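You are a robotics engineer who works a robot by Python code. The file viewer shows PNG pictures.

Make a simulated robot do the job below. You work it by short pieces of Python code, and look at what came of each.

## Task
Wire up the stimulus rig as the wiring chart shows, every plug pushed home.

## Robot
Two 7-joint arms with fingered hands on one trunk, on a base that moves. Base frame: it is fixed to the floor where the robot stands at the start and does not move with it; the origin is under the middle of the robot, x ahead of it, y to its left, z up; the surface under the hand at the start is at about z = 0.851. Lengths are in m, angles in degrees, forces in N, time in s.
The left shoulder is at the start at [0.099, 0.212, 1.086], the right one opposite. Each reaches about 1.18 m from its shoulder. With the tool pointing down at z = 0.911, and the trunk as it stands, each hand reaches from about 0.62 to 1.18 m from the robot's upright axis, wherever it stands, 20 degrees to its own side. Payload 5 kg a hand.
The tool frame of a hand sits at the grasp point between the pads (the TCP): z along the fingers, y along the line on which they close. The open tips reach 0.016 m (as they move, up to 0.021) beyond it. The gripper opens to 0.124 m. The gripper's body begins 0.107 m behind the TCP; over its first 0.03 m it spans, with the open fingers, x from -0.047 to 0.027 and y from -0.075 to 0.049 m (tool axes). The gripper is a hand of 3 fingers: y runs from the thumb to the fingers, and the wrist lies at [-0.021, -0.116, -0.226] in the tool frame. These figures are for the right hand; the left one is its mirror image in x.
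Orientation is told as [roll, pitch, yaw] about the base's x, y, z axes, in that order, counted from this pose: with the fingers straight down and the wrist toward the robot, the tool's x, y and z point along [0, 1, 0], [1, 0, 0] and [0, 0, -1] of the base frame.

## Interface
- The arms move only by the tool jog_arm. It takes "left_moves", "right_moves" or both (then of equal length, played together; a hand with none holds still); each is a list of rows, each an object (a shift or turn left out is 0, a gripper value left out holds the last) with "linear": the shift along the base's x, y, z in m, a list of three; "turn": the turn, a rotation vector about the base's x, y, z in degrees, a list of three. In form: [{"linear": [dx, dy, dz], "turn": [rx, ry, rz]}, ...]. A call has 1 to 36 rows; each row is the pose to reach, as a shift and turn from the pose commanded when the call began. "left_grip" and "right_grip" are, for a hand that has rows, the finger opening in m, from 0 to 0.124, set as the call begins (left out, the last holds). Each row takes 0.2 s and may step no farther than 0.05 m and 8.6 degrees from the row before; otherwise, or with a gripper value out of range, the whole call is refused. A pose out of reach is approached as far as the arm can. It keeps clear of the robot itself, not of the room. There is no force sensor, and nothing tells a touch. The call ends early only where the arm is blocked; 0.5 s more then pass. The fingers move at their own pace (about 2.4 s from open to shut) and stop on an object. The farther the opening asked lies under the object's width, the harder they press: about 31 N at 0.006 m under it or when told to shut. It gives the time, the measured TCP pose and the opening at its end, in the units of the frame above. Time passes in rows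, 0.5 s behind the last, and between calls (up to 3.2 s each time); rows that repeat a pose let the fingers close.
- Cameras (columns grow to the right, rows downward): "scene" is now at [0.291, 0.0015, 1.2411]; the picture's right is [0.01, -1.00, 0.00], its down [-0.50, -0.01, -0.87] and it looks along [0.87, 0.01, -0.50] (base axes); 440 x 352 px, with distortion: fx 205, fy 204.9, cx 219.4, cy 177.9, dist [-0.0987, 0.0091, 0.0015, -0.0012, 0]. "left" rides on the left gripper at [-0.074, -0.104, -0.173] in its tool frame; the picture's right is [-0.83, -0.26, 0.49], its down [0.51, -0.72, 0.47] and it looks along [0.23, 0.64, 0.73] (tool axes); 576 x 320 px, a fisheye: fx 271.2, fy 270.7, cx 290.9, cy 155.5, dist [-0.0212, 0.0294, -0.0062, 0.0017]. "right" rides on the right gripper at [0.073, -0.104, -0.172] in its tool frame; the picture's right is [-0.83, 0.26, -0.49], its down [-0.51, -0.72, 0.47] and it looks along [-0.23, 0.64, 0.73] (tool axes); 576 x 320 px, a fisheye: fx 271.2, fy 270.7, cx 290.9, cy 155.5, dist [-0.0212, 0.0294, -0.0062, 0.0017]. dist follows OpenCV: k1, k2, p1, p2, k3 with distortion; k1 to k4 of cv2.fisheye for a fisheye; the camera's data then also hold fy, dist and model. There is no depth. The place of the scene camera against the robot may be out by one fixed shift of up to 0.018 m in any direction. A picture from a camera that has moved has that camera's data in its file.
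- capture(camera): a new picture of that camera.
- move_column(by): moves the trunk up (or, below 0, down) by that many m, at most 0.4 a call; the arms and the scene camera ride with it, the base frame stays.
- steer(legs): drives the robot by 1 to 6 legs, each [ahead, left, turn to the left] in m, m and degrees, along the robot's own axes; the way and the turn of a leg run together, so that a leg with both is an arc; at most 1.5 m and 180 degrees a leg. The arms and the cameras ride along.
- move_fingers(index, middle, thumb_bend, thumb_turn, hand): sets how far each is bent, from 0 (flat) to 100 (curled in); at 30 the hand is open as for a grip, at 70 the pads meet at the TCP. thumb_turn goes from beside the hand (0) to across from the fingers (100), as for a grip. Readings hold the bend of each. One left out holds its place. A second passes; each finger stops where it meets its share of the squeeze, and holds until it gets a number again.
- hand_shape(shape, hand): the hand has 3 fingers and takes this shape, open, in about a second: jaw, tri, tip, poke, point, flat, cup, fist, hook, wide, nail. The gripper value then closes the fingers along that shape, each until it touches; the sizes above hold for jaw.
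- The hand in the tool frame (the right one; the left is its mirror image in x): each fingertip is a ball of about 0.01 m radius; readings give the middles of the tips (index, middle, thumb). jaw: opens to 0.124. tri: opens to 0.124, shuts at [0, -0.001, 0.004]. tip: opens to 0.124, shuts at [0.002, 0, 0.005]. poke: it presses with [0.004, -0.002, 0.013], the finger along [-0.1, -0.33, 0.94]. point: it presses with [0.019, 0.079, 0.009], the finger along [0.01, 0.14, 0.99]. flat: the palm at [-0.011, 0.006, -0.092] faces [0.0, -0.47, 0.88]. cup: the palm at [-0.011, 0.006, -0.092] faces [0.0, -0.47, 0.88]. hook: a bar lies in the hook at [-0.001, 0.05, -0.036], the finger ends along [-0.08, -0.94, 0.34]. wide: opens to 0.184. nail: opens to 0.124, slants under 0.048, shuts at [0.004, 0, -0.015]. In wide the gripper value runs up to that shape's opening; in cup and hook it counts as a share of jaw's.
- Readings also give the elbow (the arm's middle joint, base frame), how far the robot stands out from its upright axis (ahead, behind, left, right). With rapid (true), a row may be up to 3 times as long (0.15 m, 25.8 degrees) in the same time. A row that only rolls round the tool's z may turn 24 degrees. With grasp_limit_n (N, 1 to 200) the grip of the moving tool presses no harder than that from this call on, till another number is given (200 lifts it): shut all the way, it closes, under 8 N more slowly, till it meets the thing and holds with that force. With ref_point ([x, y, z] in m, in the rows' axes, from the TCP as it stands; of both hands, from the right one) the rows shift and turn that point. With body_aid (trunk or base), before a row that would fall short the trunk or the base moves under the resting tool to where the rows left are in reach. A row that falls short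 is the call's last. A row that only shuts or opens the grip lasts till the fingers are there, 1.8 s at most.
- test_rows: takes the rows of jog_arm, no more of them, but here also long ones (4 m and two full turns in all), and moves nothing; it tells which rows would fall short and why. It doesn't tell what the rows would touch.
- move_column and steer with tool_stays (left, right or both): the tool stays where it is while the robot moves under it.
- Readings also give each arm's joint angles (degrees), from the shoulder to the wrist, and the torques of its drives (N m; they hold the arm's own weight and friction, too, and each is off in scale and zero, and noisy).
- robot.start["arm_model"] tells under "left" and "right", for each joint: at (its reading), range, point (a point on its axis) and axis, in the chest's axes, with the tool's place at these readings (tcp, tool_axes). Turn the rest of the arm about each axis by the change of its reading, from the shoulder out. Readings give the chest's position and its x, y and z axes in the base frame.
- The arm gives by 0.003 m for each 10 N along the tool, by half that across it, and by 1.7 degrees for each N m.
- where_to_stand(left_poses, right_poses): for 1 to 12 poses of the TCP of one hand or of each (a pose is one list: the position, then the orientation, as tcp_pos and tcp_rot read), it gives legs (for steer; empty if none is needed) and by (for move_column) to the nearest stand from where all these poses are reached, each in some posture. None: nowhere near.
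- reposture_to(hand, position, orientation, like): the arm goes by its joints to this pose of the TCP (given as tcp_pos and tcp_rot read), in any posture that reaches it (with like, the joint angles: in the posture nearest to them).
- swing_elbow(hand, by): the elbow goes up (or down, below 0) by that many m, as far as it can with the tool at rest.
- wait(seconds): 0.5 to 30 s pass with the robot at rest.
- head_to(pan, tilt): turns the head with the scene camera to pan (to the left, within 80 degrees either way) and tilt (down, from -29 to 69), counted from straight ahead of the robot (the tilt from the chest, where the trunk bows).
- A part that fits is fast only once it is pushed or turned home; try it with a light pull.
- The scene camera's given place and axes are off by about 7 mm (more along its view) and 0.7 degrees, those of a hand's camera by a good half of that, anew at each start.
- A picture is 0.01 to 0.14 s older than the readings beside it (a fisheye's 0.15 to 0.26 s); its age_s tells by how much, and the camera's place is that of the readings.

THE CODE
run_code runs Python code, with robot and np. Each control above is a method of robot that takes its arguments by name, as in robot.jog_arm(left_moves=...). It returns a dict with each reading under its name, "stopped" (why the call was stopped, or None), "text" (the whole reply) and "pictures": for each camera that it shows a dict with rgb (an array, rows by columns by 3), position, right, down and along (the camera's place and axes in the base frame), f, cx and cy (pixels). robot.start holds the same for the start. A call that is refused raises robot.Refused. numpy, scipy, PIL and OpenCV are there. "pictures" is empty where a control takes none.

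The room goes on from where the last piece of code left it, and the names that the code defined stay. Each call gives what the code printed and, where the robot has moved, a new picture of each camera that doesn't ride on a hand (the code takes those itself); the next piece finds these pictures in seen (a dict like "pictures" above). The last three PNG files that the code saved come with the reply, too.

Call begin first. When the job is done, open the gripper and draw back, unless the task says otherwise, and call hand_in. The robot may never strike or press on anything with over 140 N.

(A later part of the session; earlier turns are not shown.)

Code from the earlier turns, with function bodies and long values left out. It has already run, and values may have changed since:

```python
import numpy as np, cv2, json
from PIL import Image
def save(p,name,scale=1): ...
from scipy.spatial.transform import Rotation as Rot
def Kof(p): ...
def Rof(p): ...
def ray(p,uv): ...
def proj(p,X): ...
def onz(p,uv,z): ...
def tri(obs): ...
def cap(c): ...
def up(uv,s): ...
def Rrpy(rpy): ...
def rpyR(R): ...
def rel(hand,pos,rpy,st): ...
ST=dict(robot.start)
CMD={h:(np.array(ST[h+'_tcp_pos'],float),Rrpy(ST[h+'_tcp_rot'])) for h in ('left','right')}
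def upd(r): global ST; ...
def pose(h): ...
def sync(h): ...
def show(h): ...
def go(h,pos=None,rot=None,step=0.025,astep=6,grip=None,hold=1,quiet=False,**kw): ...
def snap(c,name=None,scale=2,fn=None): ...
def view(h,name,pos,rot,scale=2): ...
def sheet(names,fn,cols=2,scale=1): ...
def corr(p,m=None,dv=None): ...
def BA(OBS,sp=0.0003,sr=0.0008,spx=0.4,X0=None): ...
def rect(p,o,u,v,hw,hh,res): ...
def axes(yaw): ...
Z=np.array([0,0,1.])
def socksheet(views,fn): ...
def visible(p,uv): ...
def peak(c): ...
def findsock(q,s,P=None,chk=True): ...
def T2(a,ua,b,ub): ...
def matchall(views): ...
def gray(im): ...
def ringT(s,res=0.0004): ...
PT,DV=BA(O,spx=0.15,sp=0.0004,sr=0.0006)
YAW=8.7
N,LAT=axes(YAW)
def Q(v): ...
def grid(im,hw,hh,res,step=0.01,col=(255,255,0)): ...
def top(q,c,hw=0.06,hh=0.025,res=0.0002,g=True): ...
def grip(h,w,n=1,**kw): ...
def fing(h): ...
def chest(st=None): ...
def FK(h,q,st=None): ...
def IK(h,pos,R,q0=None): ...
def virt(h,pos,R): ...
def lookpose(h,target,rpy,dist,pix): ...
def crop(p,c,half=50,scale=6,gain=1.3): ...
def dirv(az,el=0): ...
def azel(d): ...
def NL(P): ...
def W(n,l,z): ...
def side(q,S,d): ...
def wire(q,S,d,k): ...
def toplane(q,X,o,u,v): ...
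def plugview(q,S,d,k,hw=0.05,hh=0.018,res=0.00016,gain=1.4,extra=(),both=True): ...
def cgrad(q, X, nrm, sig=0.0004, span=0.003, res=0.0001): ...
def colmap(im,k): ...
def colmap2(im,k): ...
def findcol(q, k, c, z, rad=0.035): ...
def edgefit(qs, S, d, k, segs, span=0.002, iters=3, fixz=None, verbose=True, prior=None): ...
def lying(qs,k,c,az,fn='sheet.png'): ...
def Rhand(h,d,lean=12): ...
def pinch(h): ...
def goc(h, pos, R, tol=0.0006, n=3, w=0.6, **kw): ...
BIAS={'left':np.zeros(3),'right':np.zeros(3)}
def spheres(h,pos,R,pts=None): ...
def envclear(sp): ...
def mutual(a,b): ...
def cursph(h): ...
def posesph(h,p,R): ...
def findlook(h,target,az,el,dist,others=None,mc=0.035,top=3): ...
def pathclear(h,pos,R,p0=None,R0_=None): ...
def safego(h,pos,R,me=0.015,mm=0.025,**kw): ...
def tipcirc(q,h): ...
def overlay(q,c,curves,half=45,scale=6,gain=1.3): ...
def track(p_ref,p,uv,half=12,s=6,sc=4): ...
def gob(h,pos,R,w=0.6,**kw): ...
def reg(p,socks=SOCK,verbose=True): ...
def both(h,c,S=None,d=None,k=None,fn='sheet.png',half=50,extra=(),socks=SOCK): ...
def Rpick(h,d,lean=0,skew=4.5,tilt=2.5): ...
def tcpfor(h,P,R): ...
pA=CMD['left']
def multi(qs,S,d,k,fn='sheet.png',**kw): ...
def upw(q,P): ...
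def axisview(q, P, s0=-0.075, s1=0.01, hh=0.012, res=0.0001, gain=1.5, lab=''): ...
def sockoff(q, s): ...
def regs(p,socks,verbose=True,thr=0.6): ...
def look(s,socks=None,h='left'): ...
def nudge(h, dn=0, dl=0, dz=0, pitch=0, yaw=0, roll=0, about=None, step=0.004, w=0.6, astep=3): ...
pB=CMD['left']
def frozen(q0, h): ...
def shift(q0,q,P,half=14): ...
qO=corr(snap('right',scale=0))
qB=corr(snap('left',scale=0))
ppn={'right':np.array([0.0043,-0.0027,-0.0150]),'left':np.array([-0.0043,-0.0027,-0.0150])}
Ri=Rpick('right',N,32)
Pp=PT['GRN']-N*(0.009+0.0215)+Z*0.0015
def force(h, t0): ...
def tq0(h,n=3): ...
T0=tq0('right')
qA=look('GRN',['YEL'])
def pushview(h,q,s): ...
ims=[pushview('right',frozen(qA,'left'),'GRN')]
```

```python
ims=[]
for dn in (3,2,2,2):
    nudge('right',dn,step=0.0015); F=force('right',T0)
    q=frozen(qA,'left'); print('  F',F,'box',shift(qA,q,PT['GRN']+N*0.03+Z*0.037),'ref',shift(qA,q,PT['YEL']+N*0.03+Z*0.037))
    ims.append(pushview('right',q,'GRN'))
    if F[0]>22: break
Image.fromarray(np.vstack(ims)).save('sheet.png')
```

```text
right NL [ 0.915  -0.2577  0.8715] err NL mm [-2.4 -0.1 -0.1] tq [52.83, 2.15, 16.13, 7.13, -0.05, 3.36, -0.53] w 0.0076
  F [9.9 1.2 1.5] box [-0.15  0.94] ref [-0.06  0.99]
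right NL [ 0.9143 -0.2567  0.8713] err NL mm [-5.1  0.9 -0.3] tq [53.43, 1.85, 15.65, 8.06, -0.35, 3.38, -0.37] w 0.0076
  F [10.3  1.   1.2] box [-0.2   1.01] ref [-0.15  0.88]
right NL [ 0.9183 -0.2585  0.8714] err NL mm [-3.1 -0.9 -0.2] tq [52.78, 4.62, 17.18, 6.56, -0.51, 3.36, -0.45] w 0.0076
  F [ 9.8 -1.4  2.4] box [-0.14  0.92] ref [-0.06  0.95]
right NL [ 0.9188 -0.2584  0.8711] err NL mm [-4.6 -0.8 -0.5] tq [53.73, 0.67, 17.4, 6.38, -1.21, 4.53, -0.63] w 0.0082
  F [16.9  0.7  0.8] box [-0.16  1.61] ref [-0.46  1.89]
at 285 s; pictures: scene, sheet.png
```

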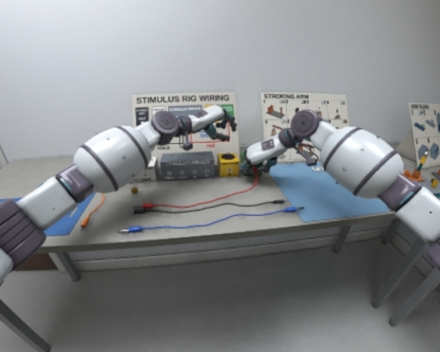

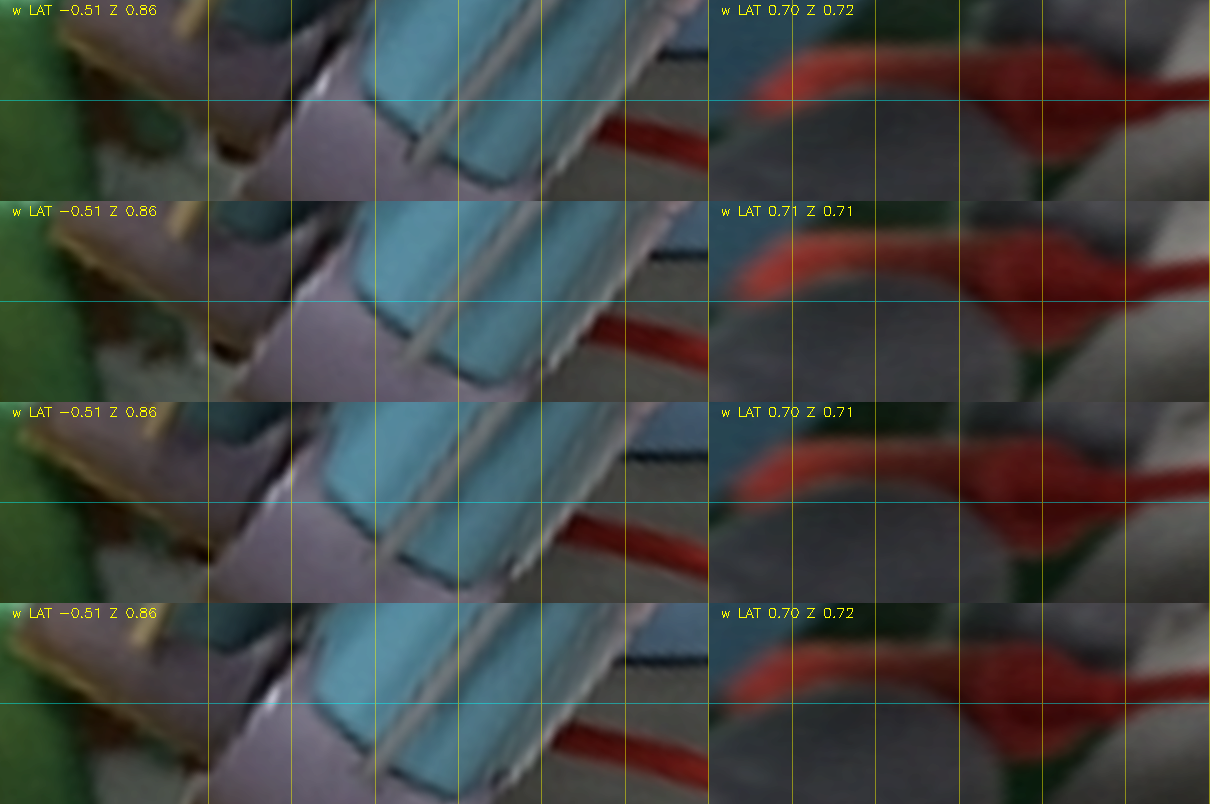

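```python
nudge('right',1.5,step=0.0015); print(force('right',T0))
nudge('right',-5,step=0.002); print(force('right',T0))
nudge('right',-2,step=0.002); print(force('right',T0))
if force('right',T0)[0]>-2: nudge('right',-1.2,step=0.002); print(force('right',T0))
nudge('right',2,step=0.002); print(force('right',T0))
grip('right',0.022,4); upd(robot.wait(seconds=2)); fing('right')
nudge('right',-3,0,4,step=0.002)
nudge('right',-15,0,35,step=0.006)
qA=look('GRN',['YEL']); qO=corr(snap('right',scale=0))
Image.fromarray(np.vstack([axisview(q,PT['GRN'],s0=-0.08,hh=0.015) for q in (qA,qO)])).save('sheet.png')
```

```text
right NL [ 0.9187 -0.2567  0.8709] err NL mm [-6.1  0.9 -0.7] tq [54.25, -0.28, 17.58, 5.93, -1.29, 5.03, -0.81] w 0.0082
[19.5  1.6  0.7]
right NL [ 0.9172 -0.258   0.8707] err NL mm [-2.6 -0.4 -0.9] tq [52.43, 0.25, 17.5, 7.89, -0.02, 3.22, -0.36] w 0.0078
[9.  1.5 2. ]
right NL [ 0.9167 -0.258   0.8707] err NL mm [-1.2 -0.4 -0.9] tq [50.65, 0.02, 14.34, 8.62, 0.58, 2.54, -0.28] w 0.0075
[ 6.4  3.4 -0.5]
right NL [ 0.9167 -0.2577  0.871 ] err NL mm [-0.  -0.1 -0.6] tq [48.93, 0.79, 14.96, 9.53, 1.11, 1.88, -0.12] w 0.0074
[2.2 3.3 0.3]
right NL [ 0.917  -0.2578  0.8711] err NL mm [-1.7 -0.2 -0.5] tq [50.4, 1.26, 15.34, 8.37, 0.71, 2.67, -0.18] w 0.0075
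[5.9 3.  0.8]
right nail w 0.0236 bend [72.0, 93.0, 50.0, 100.0] tips [[0.0043, 0.0217, -0.0141], [-0.0133, -0.0039, -0.0573], [0.0032, -0.0221, -0.0158]]
right NL [ 0.9152 -0.2583  0.8752] err NL mm [-0.5 -0.7 -0.4] tq [48.46, 3.5, 15.08, 7.27, 0.57, 1.4, 0.2] w 0.0236
right NL [ 0.9023 -0.2584  0.9097] err NL mm [ 1.6 -0.8 -0.9] tq [48.88, 3.29, 14.7, 6.95, 0.64, 1.33, 0.08] w 0.0236
   YEL score 0.85 None
at 299 s; pictures: scene, sheet.png
```

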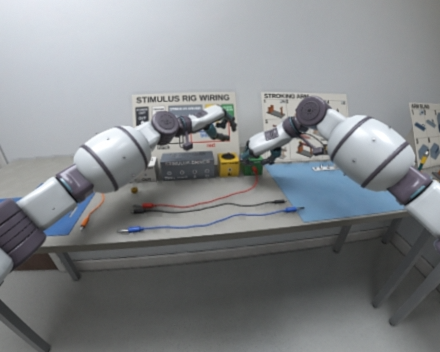

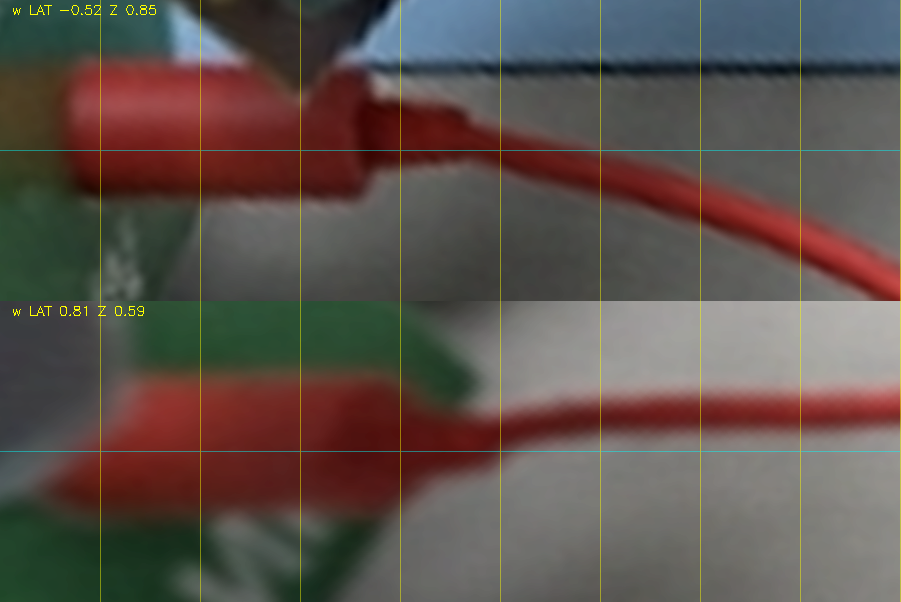

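```python
import inspect
def sockoff(q,s,K=24):
    P=PT[s]; uv0=proj(q,P); sc=6; half=16
    u=np.arange(-half*sc,half*sc+1)/sc; U,V=np.meshgrid(u+uv0[0],u+uv0[1])
    D=ray(q,np.c_[U.ravel(),V.ravel()]); X=q['position']+D*(((P-q['position'])@N)/(D@N))[:,None]
    r=np.linalg.norm(X-P,axis=1).reshape(U.shape)
    img=cv2.remap(q['rgb'],U.astype(np.float32),V.astype(np.float32),cv2.INTER_CUBIC); g=gray(img)
    rh={'WHT':0.002,'TRIG':0.002,'PWR':0.0029,'POWER':0.0029}.get(s,0.0033); sig=sc*(0.55 if q['hand']=='left' else 0.9)
    T1=cv2.GaussianBlur((r<0.0068).astype(np.float32),(0,0),sig);T2=cv2.GaussianBlur((r<rh).astype(np.float32),(0,0),sig)
    m=cv2.dilate((r<0.0075).astype(np.uint8),np.ones((13,13),np.uint8))>0; m[1::2]=0; m[:,1::2]=0; ys,xs=np.nonzero(m)
    if m.sum()<20: return None,0
    A=np.c_[T1[m],T2[m],np.ones(m.sum()),xs/100,ys/100]; Pn=np.linalg.pinv(A); P0=np.linalg.pinv(A[:,2:])
    I,J=np.mgrid[-K:K+1,-K:K+1]
    Y=g[(ys[:,None]+I.ravel()).clip(0,g.shape[0]-1),(xs[:,None]+J.ravel()).clip(0,g.shape[1]-1)]
    C=Pn@Y; E=((1-((Y-A@C)**2).sum(0)/(((Y-A[:,2:]@(P0@Y))**2).sum(0)+1e-6))*(C[1]<0)).reshape(I.shape).astype(np.float32)
    dd,mx=peak(E)
    return (None if dd is None else uv0+dd/sc),mx
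qA=look('GRN',['YEL']); Image.fromarray(axisview(qA,PT['GRN'],s0=-0.08,hh=0.015)).save('a.png')
go('right',W(0.84,-0.30,0.97),Rrpy([-10,-5,60]))
upd(robot.hand_shape(shape='tip',hand='right')); grip('right',0.02,2)
safego('left',W(0.84,0.10,0.99),[0,-20,-20])
upd(robot.hand_shape(shape='nail',hand='left')); grip('left',0.024,3)
go('left',W(0.79,0.19,0.915),[0,0,5]); upd(robot.wait(seconds=1)); fing('left')
q=reg(snap('left','redL',scale=2))
```

```text
YEL score 0.85 [-2.16 -2.79]
right pos [0.8756, -0.1685, 0.9685] rot [-9.9, -5.2, 60.2] w 0.0236 q [111.0, 43.0, -54.9, 89.9, 83.4, -71.2, -22.0] t 301.2
   err mm [-0.1  1.  -1.5] deg [ 0.22 -0.01  0.21]
left pos [0.8148, 0.2245, 0.9893] rot [0.0, -20.2, -20.1] w 0.019 q [123.2, 63.4, -76.5, 114.1, 60.2, -52.2, 39.5] t 308.2
   err mm [-0.4 -1.4 -0.7] deg [-0.07 -0.19 -0.1 ]
left pos [0.7509, 0.3083, 0.915] rot [-0.1, 0.1, 5.2] w 0.0247 q [122.4, 65.8, -78.9, 116.0, 61.6, -76.6, 57.0] t 313.6
   err mm [-1.3  1.   0. ] deg [-0.11  0.09  0.2 ]
left nail w 0.0247 bend [72.0, 93.0, 50.0, 100.0] tips [[-0.0044, 0.021, -0.015], [0.0132, -0.0048, -0.0559], [-0.0029, -0.0231, -0.016]]
left reg ['WHT', 'TRIG', 'POWER', 'A'] [-0.8 -0.1 -0.9] [ 0.01  0.03 -0.02] res [ 0.02  0.04 -0.02 -0.01  0.    0.02  0.01 -0.  ]
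at 315 s; pictures: scene, a.png, redL.png
```

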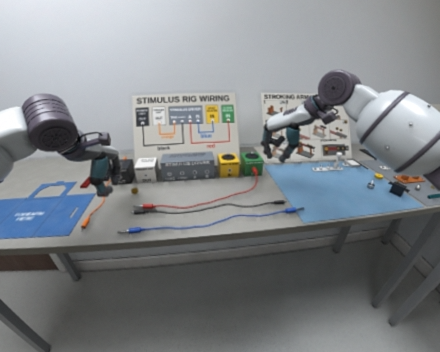

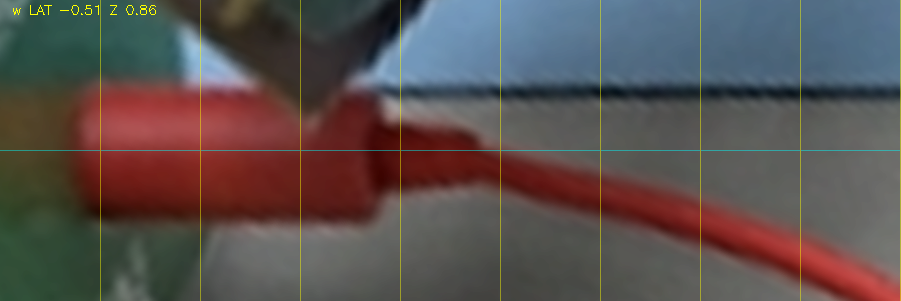

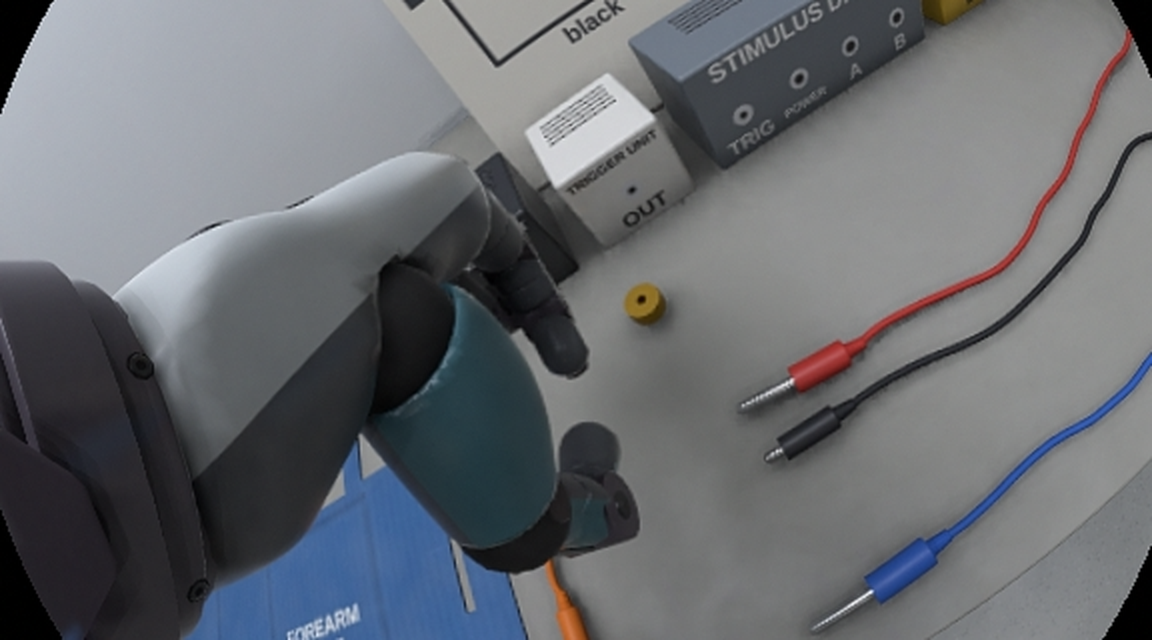

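```python
qL=q
def topmap(q,n0,n1,l0,l1,z=0.856,res=0.0004,step=0.02,gain=1.3):
    c=W((n0+n1)/2,(l0+l1)/2,z); im,_=rect(q,c,-LAT,-N,(l1-l0)/2,(n1-n0)/2,res)
    im=np.ascontiguousarray(np.clip(im*gain,0,255).astype(np.uint8)); o=im.copy()
    for l in np.arange(np.ceil(l0/step),l1/step)*step:
        x=int((l1-l)/res); cv2.line(o,(x,0),(x,o.shape[0]),(255,255,0),1); cv2.putText(im,'%.2f'%l,(x+1,10),0,0.33,(0,255,255),1); cv2.putText(o,'%.2f'%l,(x+1,10),0,0.33,(0,255,255),1)
    for n in np.arange(np.ceil(n0/step),n1/step)*step:
        y=int((n1-n)/res); cv2.line(o,(0,y),(o.shape[1],y),(255,255,0),1); cv2.putText(im,'%.2f'%n,(1,y-1),0,0.33,(0,255,255),1); cv2.putText(o,'%.2f'%n,(1,y-1),0,0.33,(0,255,255),1)
    return cv2.addWeighted(im,0.8,o,0.2,0)
Image.fromarray(topmap(q,0.63,0.94,-0.2,0.26)).save('sheet.png')
S,d=lying([q],'red',W(0.778,0.115,0),100,'a.png')
Sb,db=lying([q],'black',W(0.755,0.12,0),100,'b.png')
```

```text
S [0.7538 0.23   0.8567] NL [0.7799 0.1133 0.8567] az,el [92.6  0. ] [(-0.0065, np.float64(0.0)), (-0.014, np.float64(0.0)), (-0.0215, np.float64(0.0)), ('end', 0, np.float64(-0.3)), ('end', -0.028, np.float64(-0.3))]
S [0.7259 0.2466 0.8557] NL [0.7549 0.134  0.8557] az,el [98.1  0. ] [(-0.0065, np.float64(0.0)), (-0.014, np.float64(0.0)), (-0.0215, np.float64(0.0)), ('end', 0, np.float64(-0.3)), ('end', -0.028, np.float64(-0.2))]
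at 315 s; pictures: sheet.png, a.png, b.png
```

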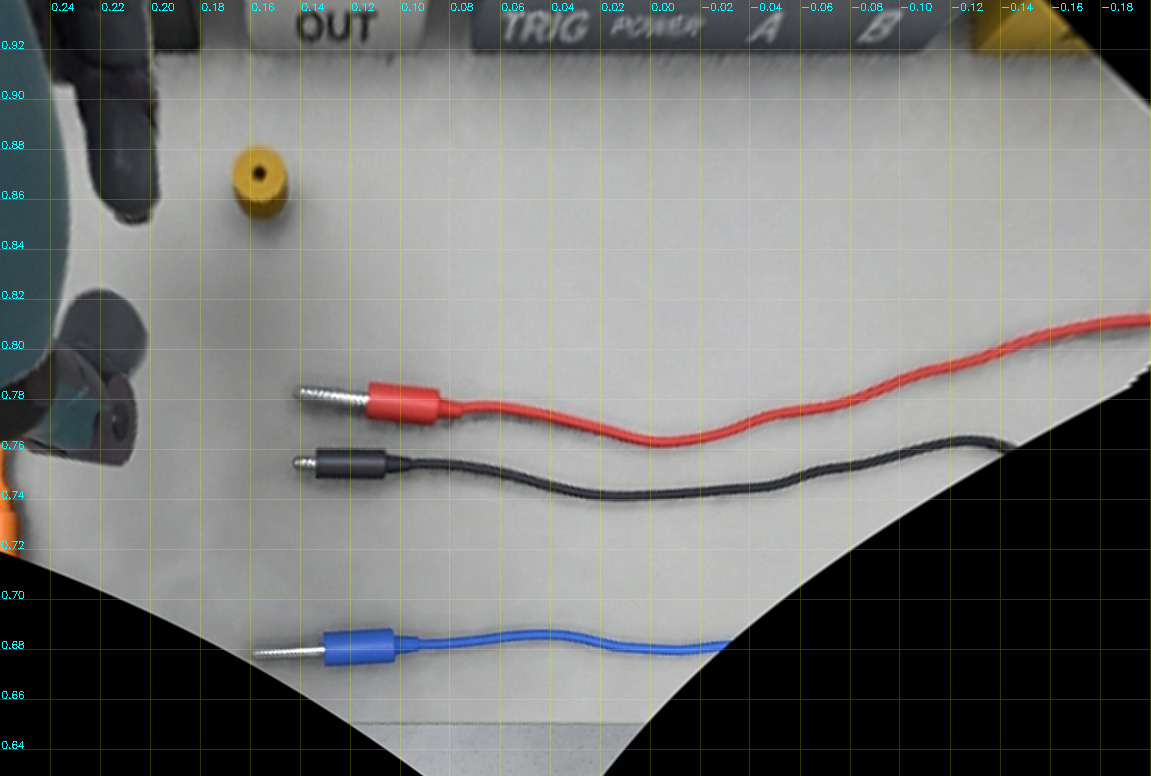

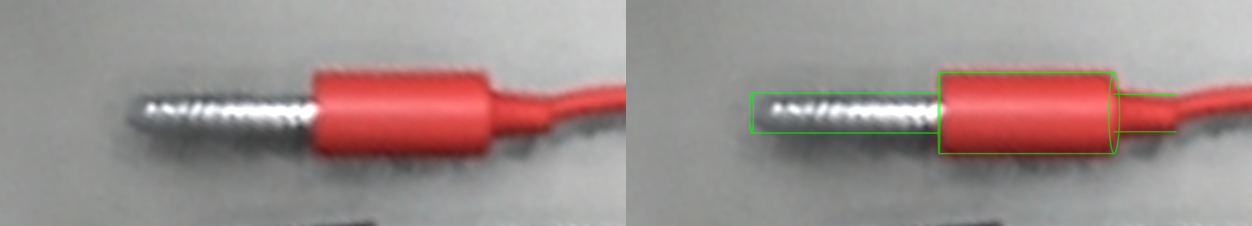

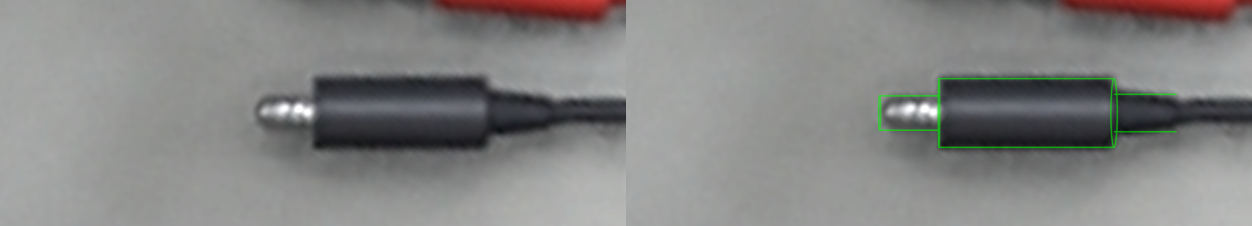

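```python
BIAS['left']=np.array([0.0003,0.0005,0.0005])
upd(robot.hand_shape(shape='tip',hand='left')); grip('left',0.02,4); upd(robot.wait(seconds=1)); fing('left')
Rg=Rpick('left',d,0,skew=3,tilt=3); G=S-0.02*d
th=np.array([0,-0.0205,0.004]); tg=G-Rg[:,1]*0.0178-Rg@th
for z in (0.89,0.872,0.868,0.866,0.865):
    tg[2]=z; gob('left',tg,Rg,step=0.008)
fing('left')
qs=both('left',G+[0,0,0.008],S,d,'red')
```

```text
left tip w 0.0172 bend [62.0, 93.0, 65.0, 100.0] tips [[-0.0021, 0.0205, 0.0047], [0.0126, -0.0036, -0.0566], [-0.0003, -0.0208, 0.0035]]
left NL [0.7814 0.0929 0.8891] err mm [ 1.2 -0.3 -0.9] deg [-0.3 -0.   0.2] tq [30.75, 3.56, 16.94, -1.14, -0.87, 0.58, 0.08]
left NL [0.7807 0.0924 0.8718] err mm [ 0.5 -0.9 -0.2] deg [-0.2  0.1  0.3] tq [30.68, 3.96, 16.88, -0.8, -0.8, 0.5, 0.04]
left NL [0.7803 0.0925 0.8678] err mm [ 0.1 -0.8 -0.2] deg [-0.2  0.1  0.3] tq [30.4, 4.15, 16.96, -0.52, -0.87, 0.5, 0.08]
left NL [0.7801 0.0927 0.8676] err mm [-0.1 -0.7  1.6] deg [-0.2  0.1  0.3] tq [28.88, 3.78, 15.48, -0.44, -0.58, 0.51, 0.04]
left NL [0.7809 0.0924 0.8674] err mm [ 0.7 -0.8  2.4] deg [-0.3  0.1  0.2] tq [28.45, 3.27, 15.07, -0.5, -0.45, 0.43, 0.05]
left tip w 0.0206 bend [62.0, 93.0, 63.0, 100.0] tips [[-0.0021, 0.0205, 0.0047], [0.0126, -0.0036, -0.0566], [0.0006, -0.0215, 0.0032]]
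left reg ['TRIG', 'POWER', 'A', 'B'] [ 0.4  0.  -0.4] [0.03 0.02 0.  ] res [ 0.03 -0.06  0.01 -0.   -0.02  0.02 -0.02  0.05]
right reg ['TRIG', 'POWER', 'A', 'B', 'YEL'] [ 0.5 -0.  -0.3] [-0.03 -0.01 -0.04] res [-0.04  0.04  0.02 -0.05  0.06  0.06  0.01  0.06 -0.04 -0.08]
at 328 s; pictures: scene, sheet.png, full.png
```

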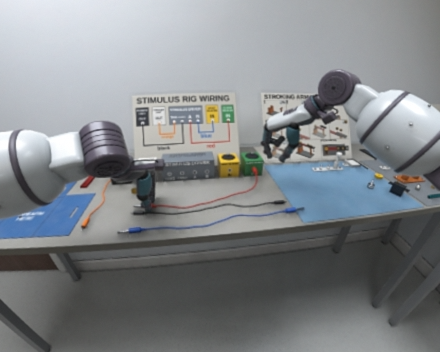

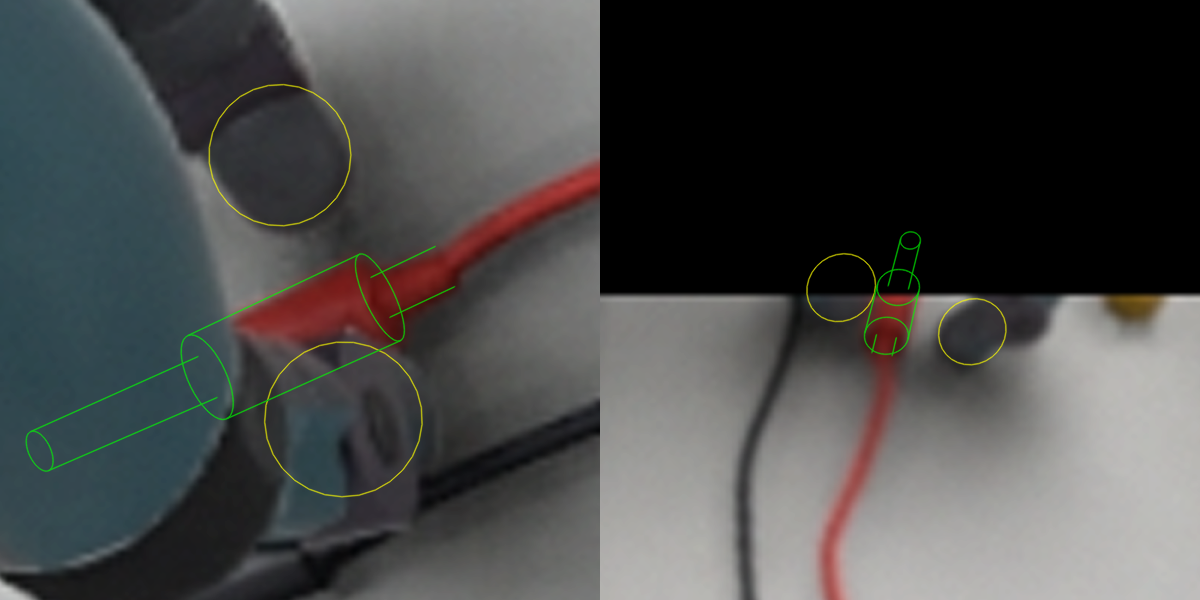

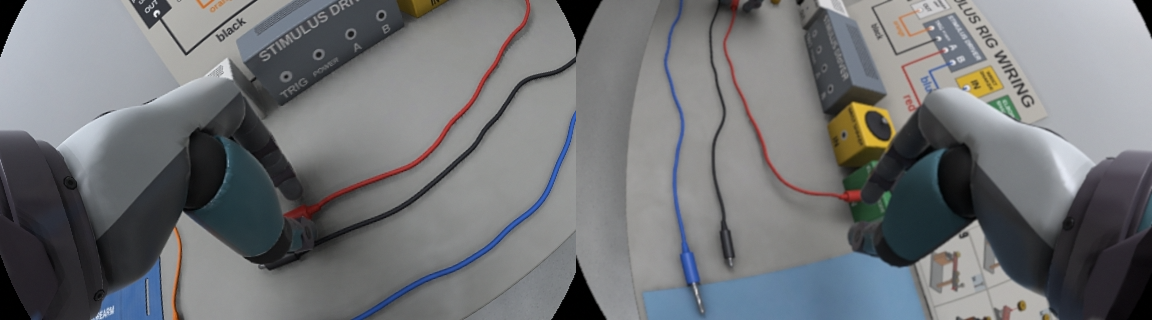

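```python
tg[2]=0.8677; gob('left',tg,Rg,step=0.008)
grip('left',0.010,3,grasp_limit_n=4); upd(robot.wait(seconds=1)); fing('left')
nudge('left',42,-10,0.5,yaw=-10,step=0.005)
fing('left')
grip('left',0.026,4); upd(robot.wait(seconds=1.5))
nudge('left',0,0,35,step=0.008)
upd(robot.hand_shape(shape='nail',hand='left')); grip('left',0.024,3)
go('left',W(0.80,0.16,0.915),[0,0,5]); upd(robot.wait(seconds=1)); fing('left')
q=reg(snap('left',scale=0))
Image.fromarray(topmap(q,0.63,0.94,-0.2,0.26)).save('sheet.png')
S,d=lying([q],'red',W(0.82,0.09,0),90,'a.png')
```

```text
left NL [0.7817 0.0923 0.8672] err mm [ 1.5 -0.8 -0.5] deg [-0.2 -0.1  0.1] tq [30.57, 4.07, 16.86, -0.66, -0.87, 0.51, 0.07]
left tip w 0.0097 bend [67.0, 97.0, 67.0, 100.0] tips [[-0.0026, 0.0136, 0.0046], [0.0123, -0.0039, -0.065], [-0.0008, -0.0147, 0.0034]]
left NL [0.8223 0.0841 0.8689] err NL mm [0.  0.8 0.7] tq [31.04, 3.78, 16.48, -0.98, -0.69, 0.77, 0.1] w 0.0087
left tip w 0.0087 bend [68.0, 97.0, 67.0, 100.0] tips [[-0.0033, 0.0127, 0.0049], [0.0115, -0.0039, -0.0643], [-0.0005, -0.0155, 0.0029]]
left NL [0.8217 0.0847 0.9035] err NL mm [-0.6  1.4  0.3] tq [32.55, 2.8, 17.57, -1.07, -0.66, 0.8, 0.08] w 0.0288
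left pos [0.7651, 0.277, 0.9137] rot [-0.2, 0.0, 4.8] w 0.0248 q [122.6, 61.9, -79.1, 114.8, 60.5, -77.8, 59.0] t 346.3
   err mm [-1.5 -2.2 -1.3] deg [-0.2  -0.02 -0.2 ]
left nail w 0.0248 bend [72.0, 93.0, 50.0, 100.0] tips [[-0.0051, 0.0219, -0.015], [0.013, -0.0043, -0.0576], [-0.0028, -0.023, -0.0176]]
left reg ['WHT', 'TRIG', 'POWER', 'A', 'B'] [-0.3 -0.3  0.7] [-0.04 -0.02 -0.02] res [-0.01  0.04 -0.02 -0.03 -0.02  0.01  0.02 -0.03  0.04 -0.02]
S [0.8047 0.2255 0.8567] NL [0.8296 0.1012 0.8567] az,el [78.9 -0. ] [(-0.0065, np.float64(0.0)), (-0.014, np.float64(0.0)), (-0.0215, np.float64(0.0)), ('end', 0, np.float64(-0.4)), ('end', -0.028, np.float64(-0.3))]
at 347 s; pictures: scene, sheet.png, a.png
```

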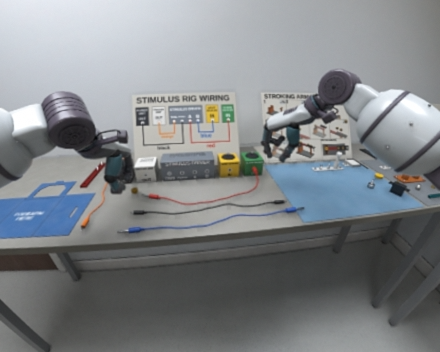

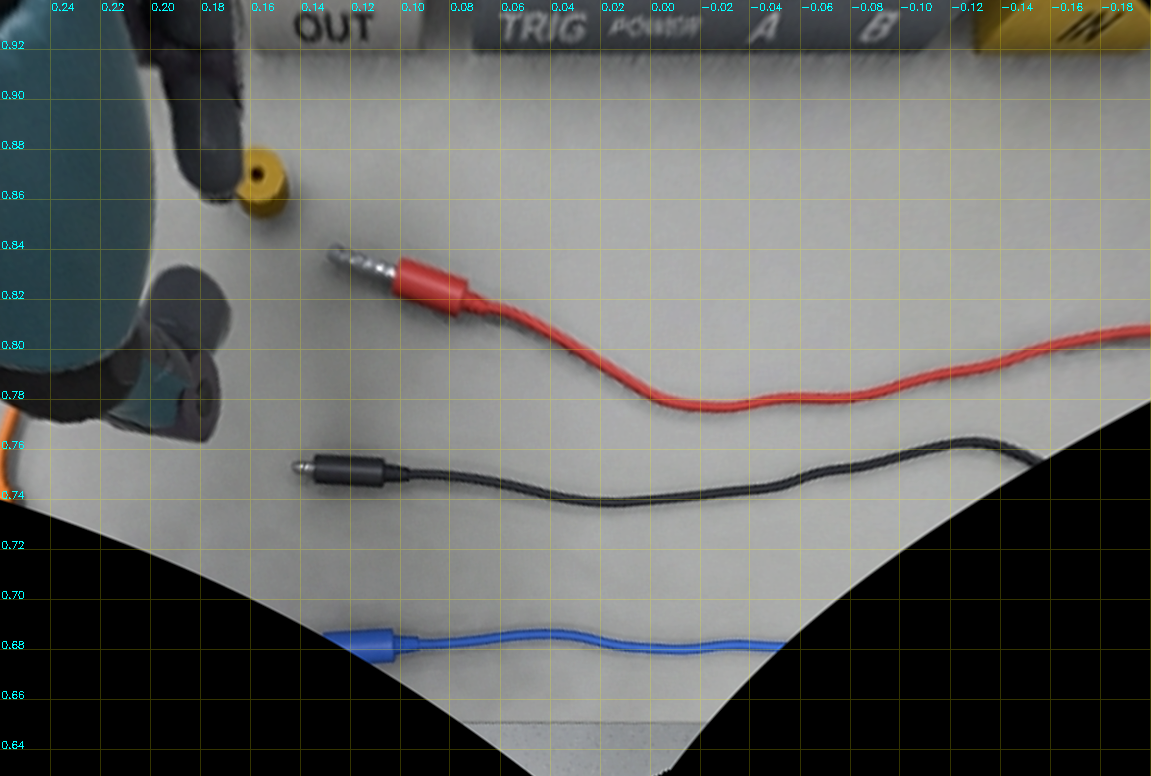

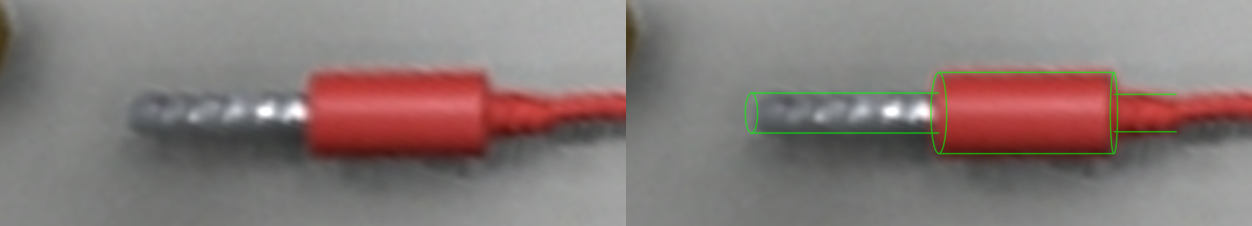

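```python
def down(h,S,d,lean=30,back=0.020,zc=0.8605,hover=0.905,tilt=2.5,side_=0.0):
    Rg=Rpick(h,d,lean,tilt=tilt); G=S-back*d+side_*Rg[:,1]
    q,e,pts=IK(h,tcpfor(h,np.r_[G[:2],0.86],Rg),Rg); print('ik',round(e,4),np.round(q))
    if e>0.002: raise Exception('reach')
    gob(h,tcpfor(h,np.r_[G[:2],hover],Rg),Rg)
    gob(h,tcpfor(h,np.r_[G[:2],0.872],Rg),Rg,step=0.008)
    for z in (0.864,0.862,zc): gob(h,tcpfor(h,np.r_[G[:2],z],Rg),Rg,step=0.004)
    fing(h); return G,Rg
G,Rg=down('left',S,d,side_=0.001)
qs=both('left',G+[0,0,0.008],S,d,'red')
```

```text
ik 0.0 [123.  46. -91. 112.  39. -89.  50.]
left NL [0.8295 0.091  0.8957] err mm [-0.3 -1.1  1.4] deg [ 0.2 -0.2  0.4] tq [35.22, 1.53, 17.16, -1.62, -1.12, 0.12, 0.14]
left NL [0.8291 0.0924 0.8619] err mm [-0.9  0.3  0.6] deg [ 0.2 -0.2  0.4] tq [35.98, 1.48, 17.23, -1.21, -1.11, 0.01, 0.09]
left NL [0.8288 0.0919 0.8534] err mm [-1.1 -0.3  0.1] deg [ 0.2 -0.2  0.4] tq [35.34, 2.12, 17.15, -1.05, -1.1, -0.01, 0.12]
left NL [0.8286 0.0926 0.8499] err mm [-1.4  0.4 -1.4] deg [ 0.2 -0.2  0.4] tq [35.39, 1.43, 17.14, -1.03, -1.11, -0.02, 0.09]
left NL [0.8296 0.091  0.8524] err mm [-0.2 -1.1  2.6] deg [ 0.1 -0.4  0.2] tq [32.98, 2.05, 15.42, -0.94, -0.55, -0.06, 0.08]
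left nail w 0.0242 bend [72.0, 93.0, 50.0, 100.0] tips [[-0.0047, 0.0216, -0.0144], [0.013, -0.0043, -0.0576], [-0.0029, -0.0227, -0.0154]]
left reg ['POWER', 'A'] [-0.6 -0.2 -1.6] [ 0.03  0.02 -0.02] res [-0.01  0.05  0.05 -0.03]
right reg ['TRIG', 'POWER', 'A', 'B', 'YEL'] [ 0.4 -0.1 -0.4] [-0.02 -0.01 -0.06] res [-0.02  0.08  0.06 -0.05  0.05  0.05 -0.02  0.02 -0.04 -0.04]
at 355 s; pictures: scene, sheet.png, full.png
```

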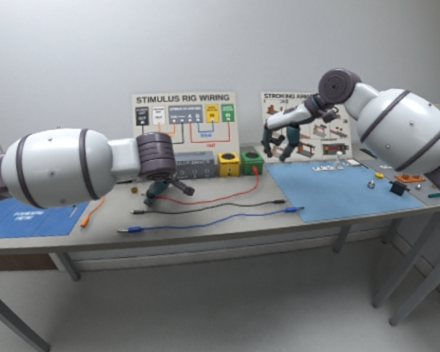

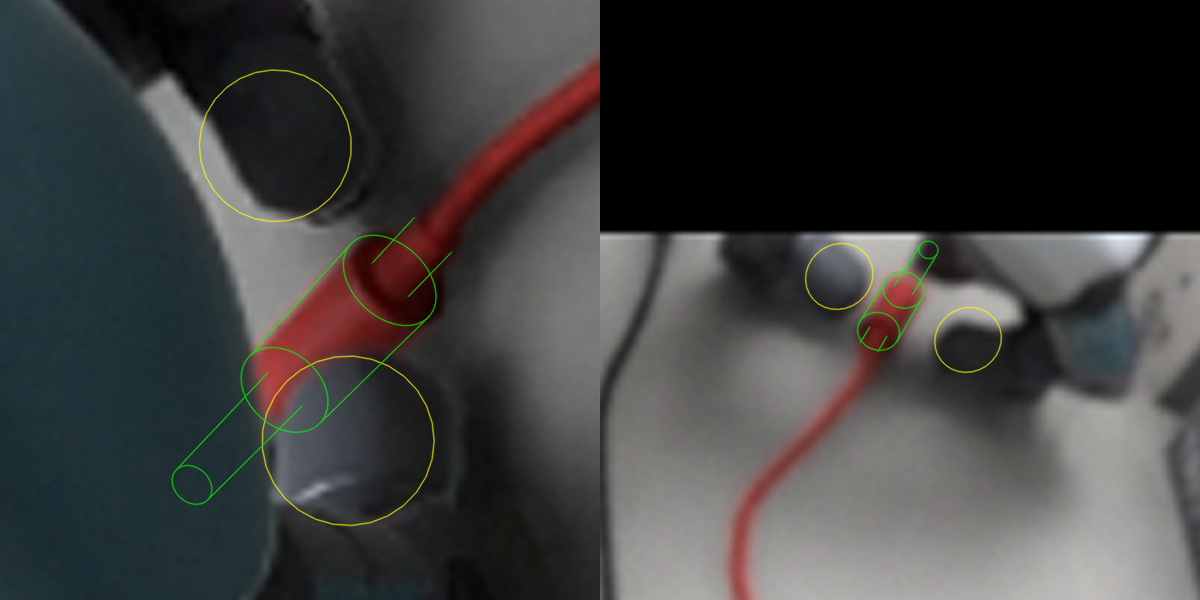

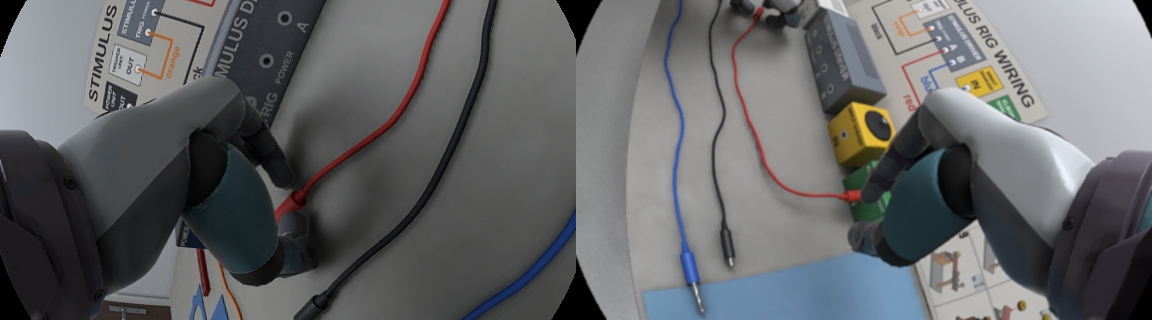

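```python
def take(h,G,Rg,forces=(12,20),fn='sheet.png'):
    ims=[]
    def pic(): 
        q=corr(snap(h,scale=0)); p,R=pose(h); im=np.ascontiguousarray(crop(q,p+R@ppn[h],42,4,1.7)); ims.append(im)
    grip(h,0.0,2,grasp_limit_n=5); upd(robot.wait(seconds=1)); fing(h); pic()
    gob(h,tcpfor(h,np.r_[G[:2],0.869],Rg),Rg,step=0.004); fing(h); pic()
    for F in forces:
        grip(h,0.0,2,grasp_limit_n=F); upd(robot.wait(seconds=1.2)); fing(h); pic()
    gob(h,tcpfor(h,np.r_[G[:2],0.886],Rg),Rg,step=0.005); fing(h); pic()
    while len(ims)%3: ims.append(ims[0]*0)
    Image.fromarray(np.vstack([np.hstack(ims[i:i+3]) for i in range(0,len(ims),3)])).save(fn)
take('left',G,Rg,(12,20,30))
```

```text
left nail w 0.0087 bend [74.0, 98.0, 50.0, 100.0] tips [[-0.005, 0.0134, -0.0153], [0.0131, -0.0046, -0.0662], [-0.0028, -0.0161, -0.0164]]
left NL [0.8287 0.0921 0.8576] err mm [-1.3 -0.1 -0.7] deg [ 0.1 -0.1  0.4] tq [35.77, 1.25, 17.13, -1.14, -1.15, 0.0, 0.14]
left nail w 0.0084 bend [74.0, 97.0, 50.0, 100.0] tips [[-0.005, 0.0134, -0.0153], [0.0131, -0.0044, -0.0644], [-0.0028, -0.0161, -0.0164]]
left nail w 0.0064 bend [74.0, 100.0, 50.0, 100.0] tips [[-0.0059, 0.0122, -0.0139], [0.0133, -0.0034, -0.0704], [-0.0032, -0.0166, -0.0152]]
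left nail w 0.0061 bend [74.0, 100.0, 50.0, 100.0] tips [[-0.0059, 0.0122, -0.0139], [0.0132, -0.0033, -0.0703], [-0.0032, -0.0166, -0.0152]]
left nail w 0.0056 bend [74.0, 100.0, 50.0, 100.0] tips [[-0.0059, 0.0122, -0.0139], [0.013, -0.0029, -0.0707], [-0.0032, -0.0166, -0.0152]]
left NL [0.83   0.0925 0.8738] err mm [ 0.   0.5 -1.5] deg [ 0.1 -0.1  0.4] tq [35.32, 0.84, 17.18, -1.47, -1.09, 0.0, 0.12]
left nail w 0.0056 bend [74.0, 100.0, 50.0, 100.0] tips [[-0.0059, 0.0122, -0.0139], [0.013, -0.0029, -0.0707], [-0.0032, -0.0166, -0.0152]]
at 366 s; pictures: scene, sheet.png
```

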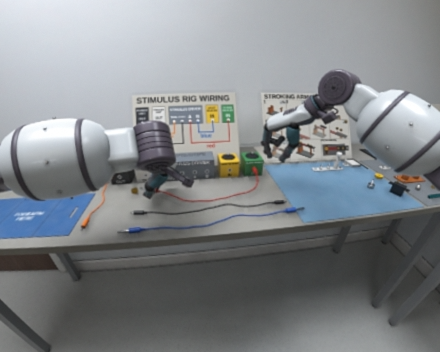

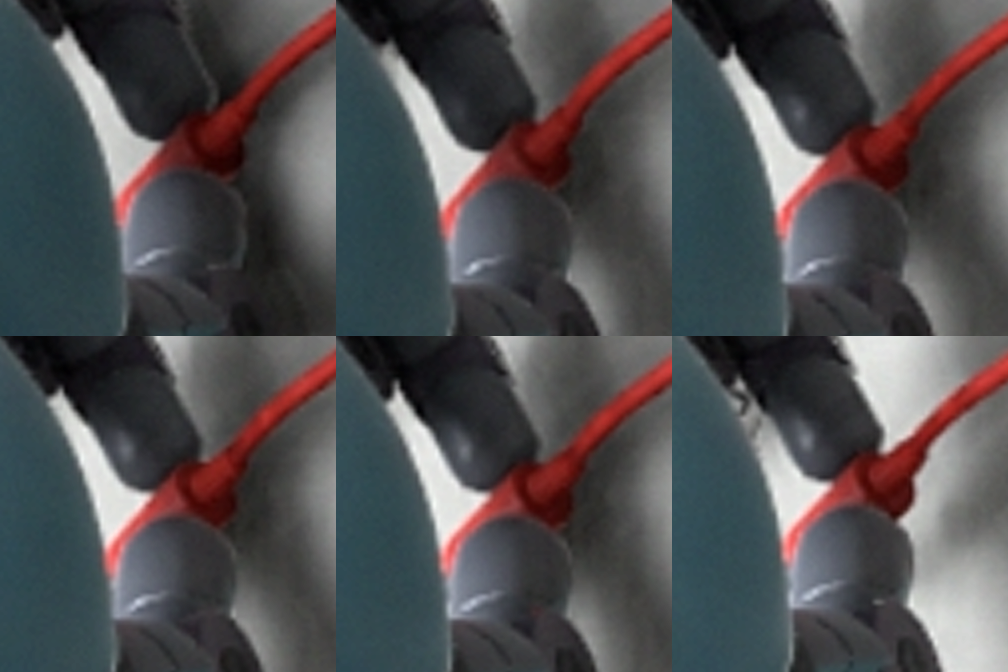

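```python
def Rins(h,lean=30,roll=0):
    # roll>0 raises the side toward +LAT ... about the socket axis
    return Rot.from_rotvec(np.radians(roll)*N).as_matrix()@Rpick(h,N,lean)
def plan_obs(h,s,Ri,Pp,views=((70,-30,0.26),(62,-58,0.24)),top=2):
    o='right' if h=='left' else 'left'; sg=1 if o=='right' else -1
    a=posesph(h,tcpfor(h,Pp,Ri),Ri); oth=[a,a+np.r_[N*0.04,0]]; out=[]
    for az,el,ds in views:
        print('view',az,el,ds); out.append(findlook(o,PT[s]-N*0.02,YAW+sg*(az+8.7),el,ds,others=oth,mc=0.03,top=top))
    return out
Ri=Rins('left'); Pp=PT['A']-N*0.062+Z*0.0045
print(IK('left',tcpfor('left',Pp,Ri),Ri)[:2])
go('right',W(0.82,-0.33,1.0),[0,-10,40])
gob('left',tcpfor('left',Pp-N*0.03,Ri),Ri,astep=5,step=0.015)
gob('left',tcpfor('left',Pp,Ri),Ri,step=0.01); fing('left')
OB=plan_obs('left','A',Ri,Pp)
```

```text
(array([129.719 ,  44.5745, -96.3054,  98.7712,  81.9026, -38.5699, -28.6737]), np.float64(2.229871449408926e-06))
right pos [0.8599, -0.2001, 0.9985] rot [0.2, -9.9, 40.1] w 0.0221 q [110.2, 48.4, -52.6, 94.7, 80.4, -68.8, 0.5] t 367.5
   err mm [-0.6  2.1 -1.5] deg [0.09 0.2  0.13]
left NL [ 0.843  -0.0467  0.8742] err mm [-0.5 -0.1  0.2] deg [ 0.1 -0.3  0.3] tq [36.46, 1.39, 18.29, -1.52, 0.09, 1.3, 0.14]
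left NL [ 0.875  -0.0474  0.8734] err mm [ 1.6 -0.6 -0.6] deg [ 0.1 -0.3  0.2] tq [38.09, 1.58, 18.36, -1.36, 0.12, 1.34, 0.11]
left nail w 0.0048 bend [75.0, 100.0, 50.0, 100.0] tips [[-0.007, 0.0109, -0.0154], [0.013, -0.0028, -0.0705], [-0.0037, -0.0159, -0.0146]]
view 70 -30 0.26
[-10, -50, 70] [1.0581 0.0152 0.988 ] pix [ 60. 185.] clear 0.026 0.122 [103.  15. -35.  52. 110. -49. -69.]
[-20, -50, 80] [1.0537 0.0214 1.0016] pix [ 59. 176.] clear 0.034 0.121 [103.  15. -35.  53. 111. -50. -76.]
view 62 -58 0.24
[0, -30, 60] [1.0361 0.089  0.9819] pix [100. 266.] clear 0.029 0.087 [112.  12. -49.  53.  92. -52. -38.]
[-10, -20, 70] [1.0322 0.08   0.9667] pix [107. 205.] clear 0.026 0.085 [115.  12. -54.  51.  89. -58. -45.]
at 373 s; pictures: scene
```

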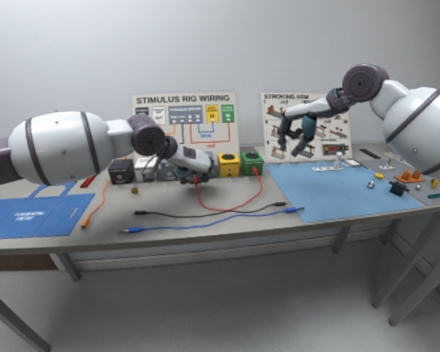

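```python
def two(o,s,socks=None,s0=-0.08,fn='sheet.png',order=(1,0),hh=0.012):
    global QV
    h='left' if o=='right' else 'right'; QV={}
    for i in order:
        if np.linalg.norm(CMD[o][0]-VP[i][0])>0.001: safego(o,*VP[i],quiet=True,me=0.012)
        upd(robot.wait(seconds=1.2)); QV[i]=look(s,socks,o)
    Image.fromarray(np.vstack([axisview(q,PT[s],s0=s0,hh=hh) for q in [QV[i] for i in sorted(QV)]+[corr(snap(h,scale=0))]])).save(fn)
VP=[OB[0][1],OB[1][0]]
safego('right',W(0.93,-0.15,1.02),[-10,-30,60],quiet=True)
two('right','A',['A','B'])
save(QV[0],'right.png',2)
```

```text
A score 0.70 [-0.42  0.45]
   B score 0.42 [-0.52 -1.05]
   A score 0.69 [-1.29  0.9 ]
   B score 0.81 [-1.26  0.69]
at 382 s; pictures: scene, sheet.png, right.png
```

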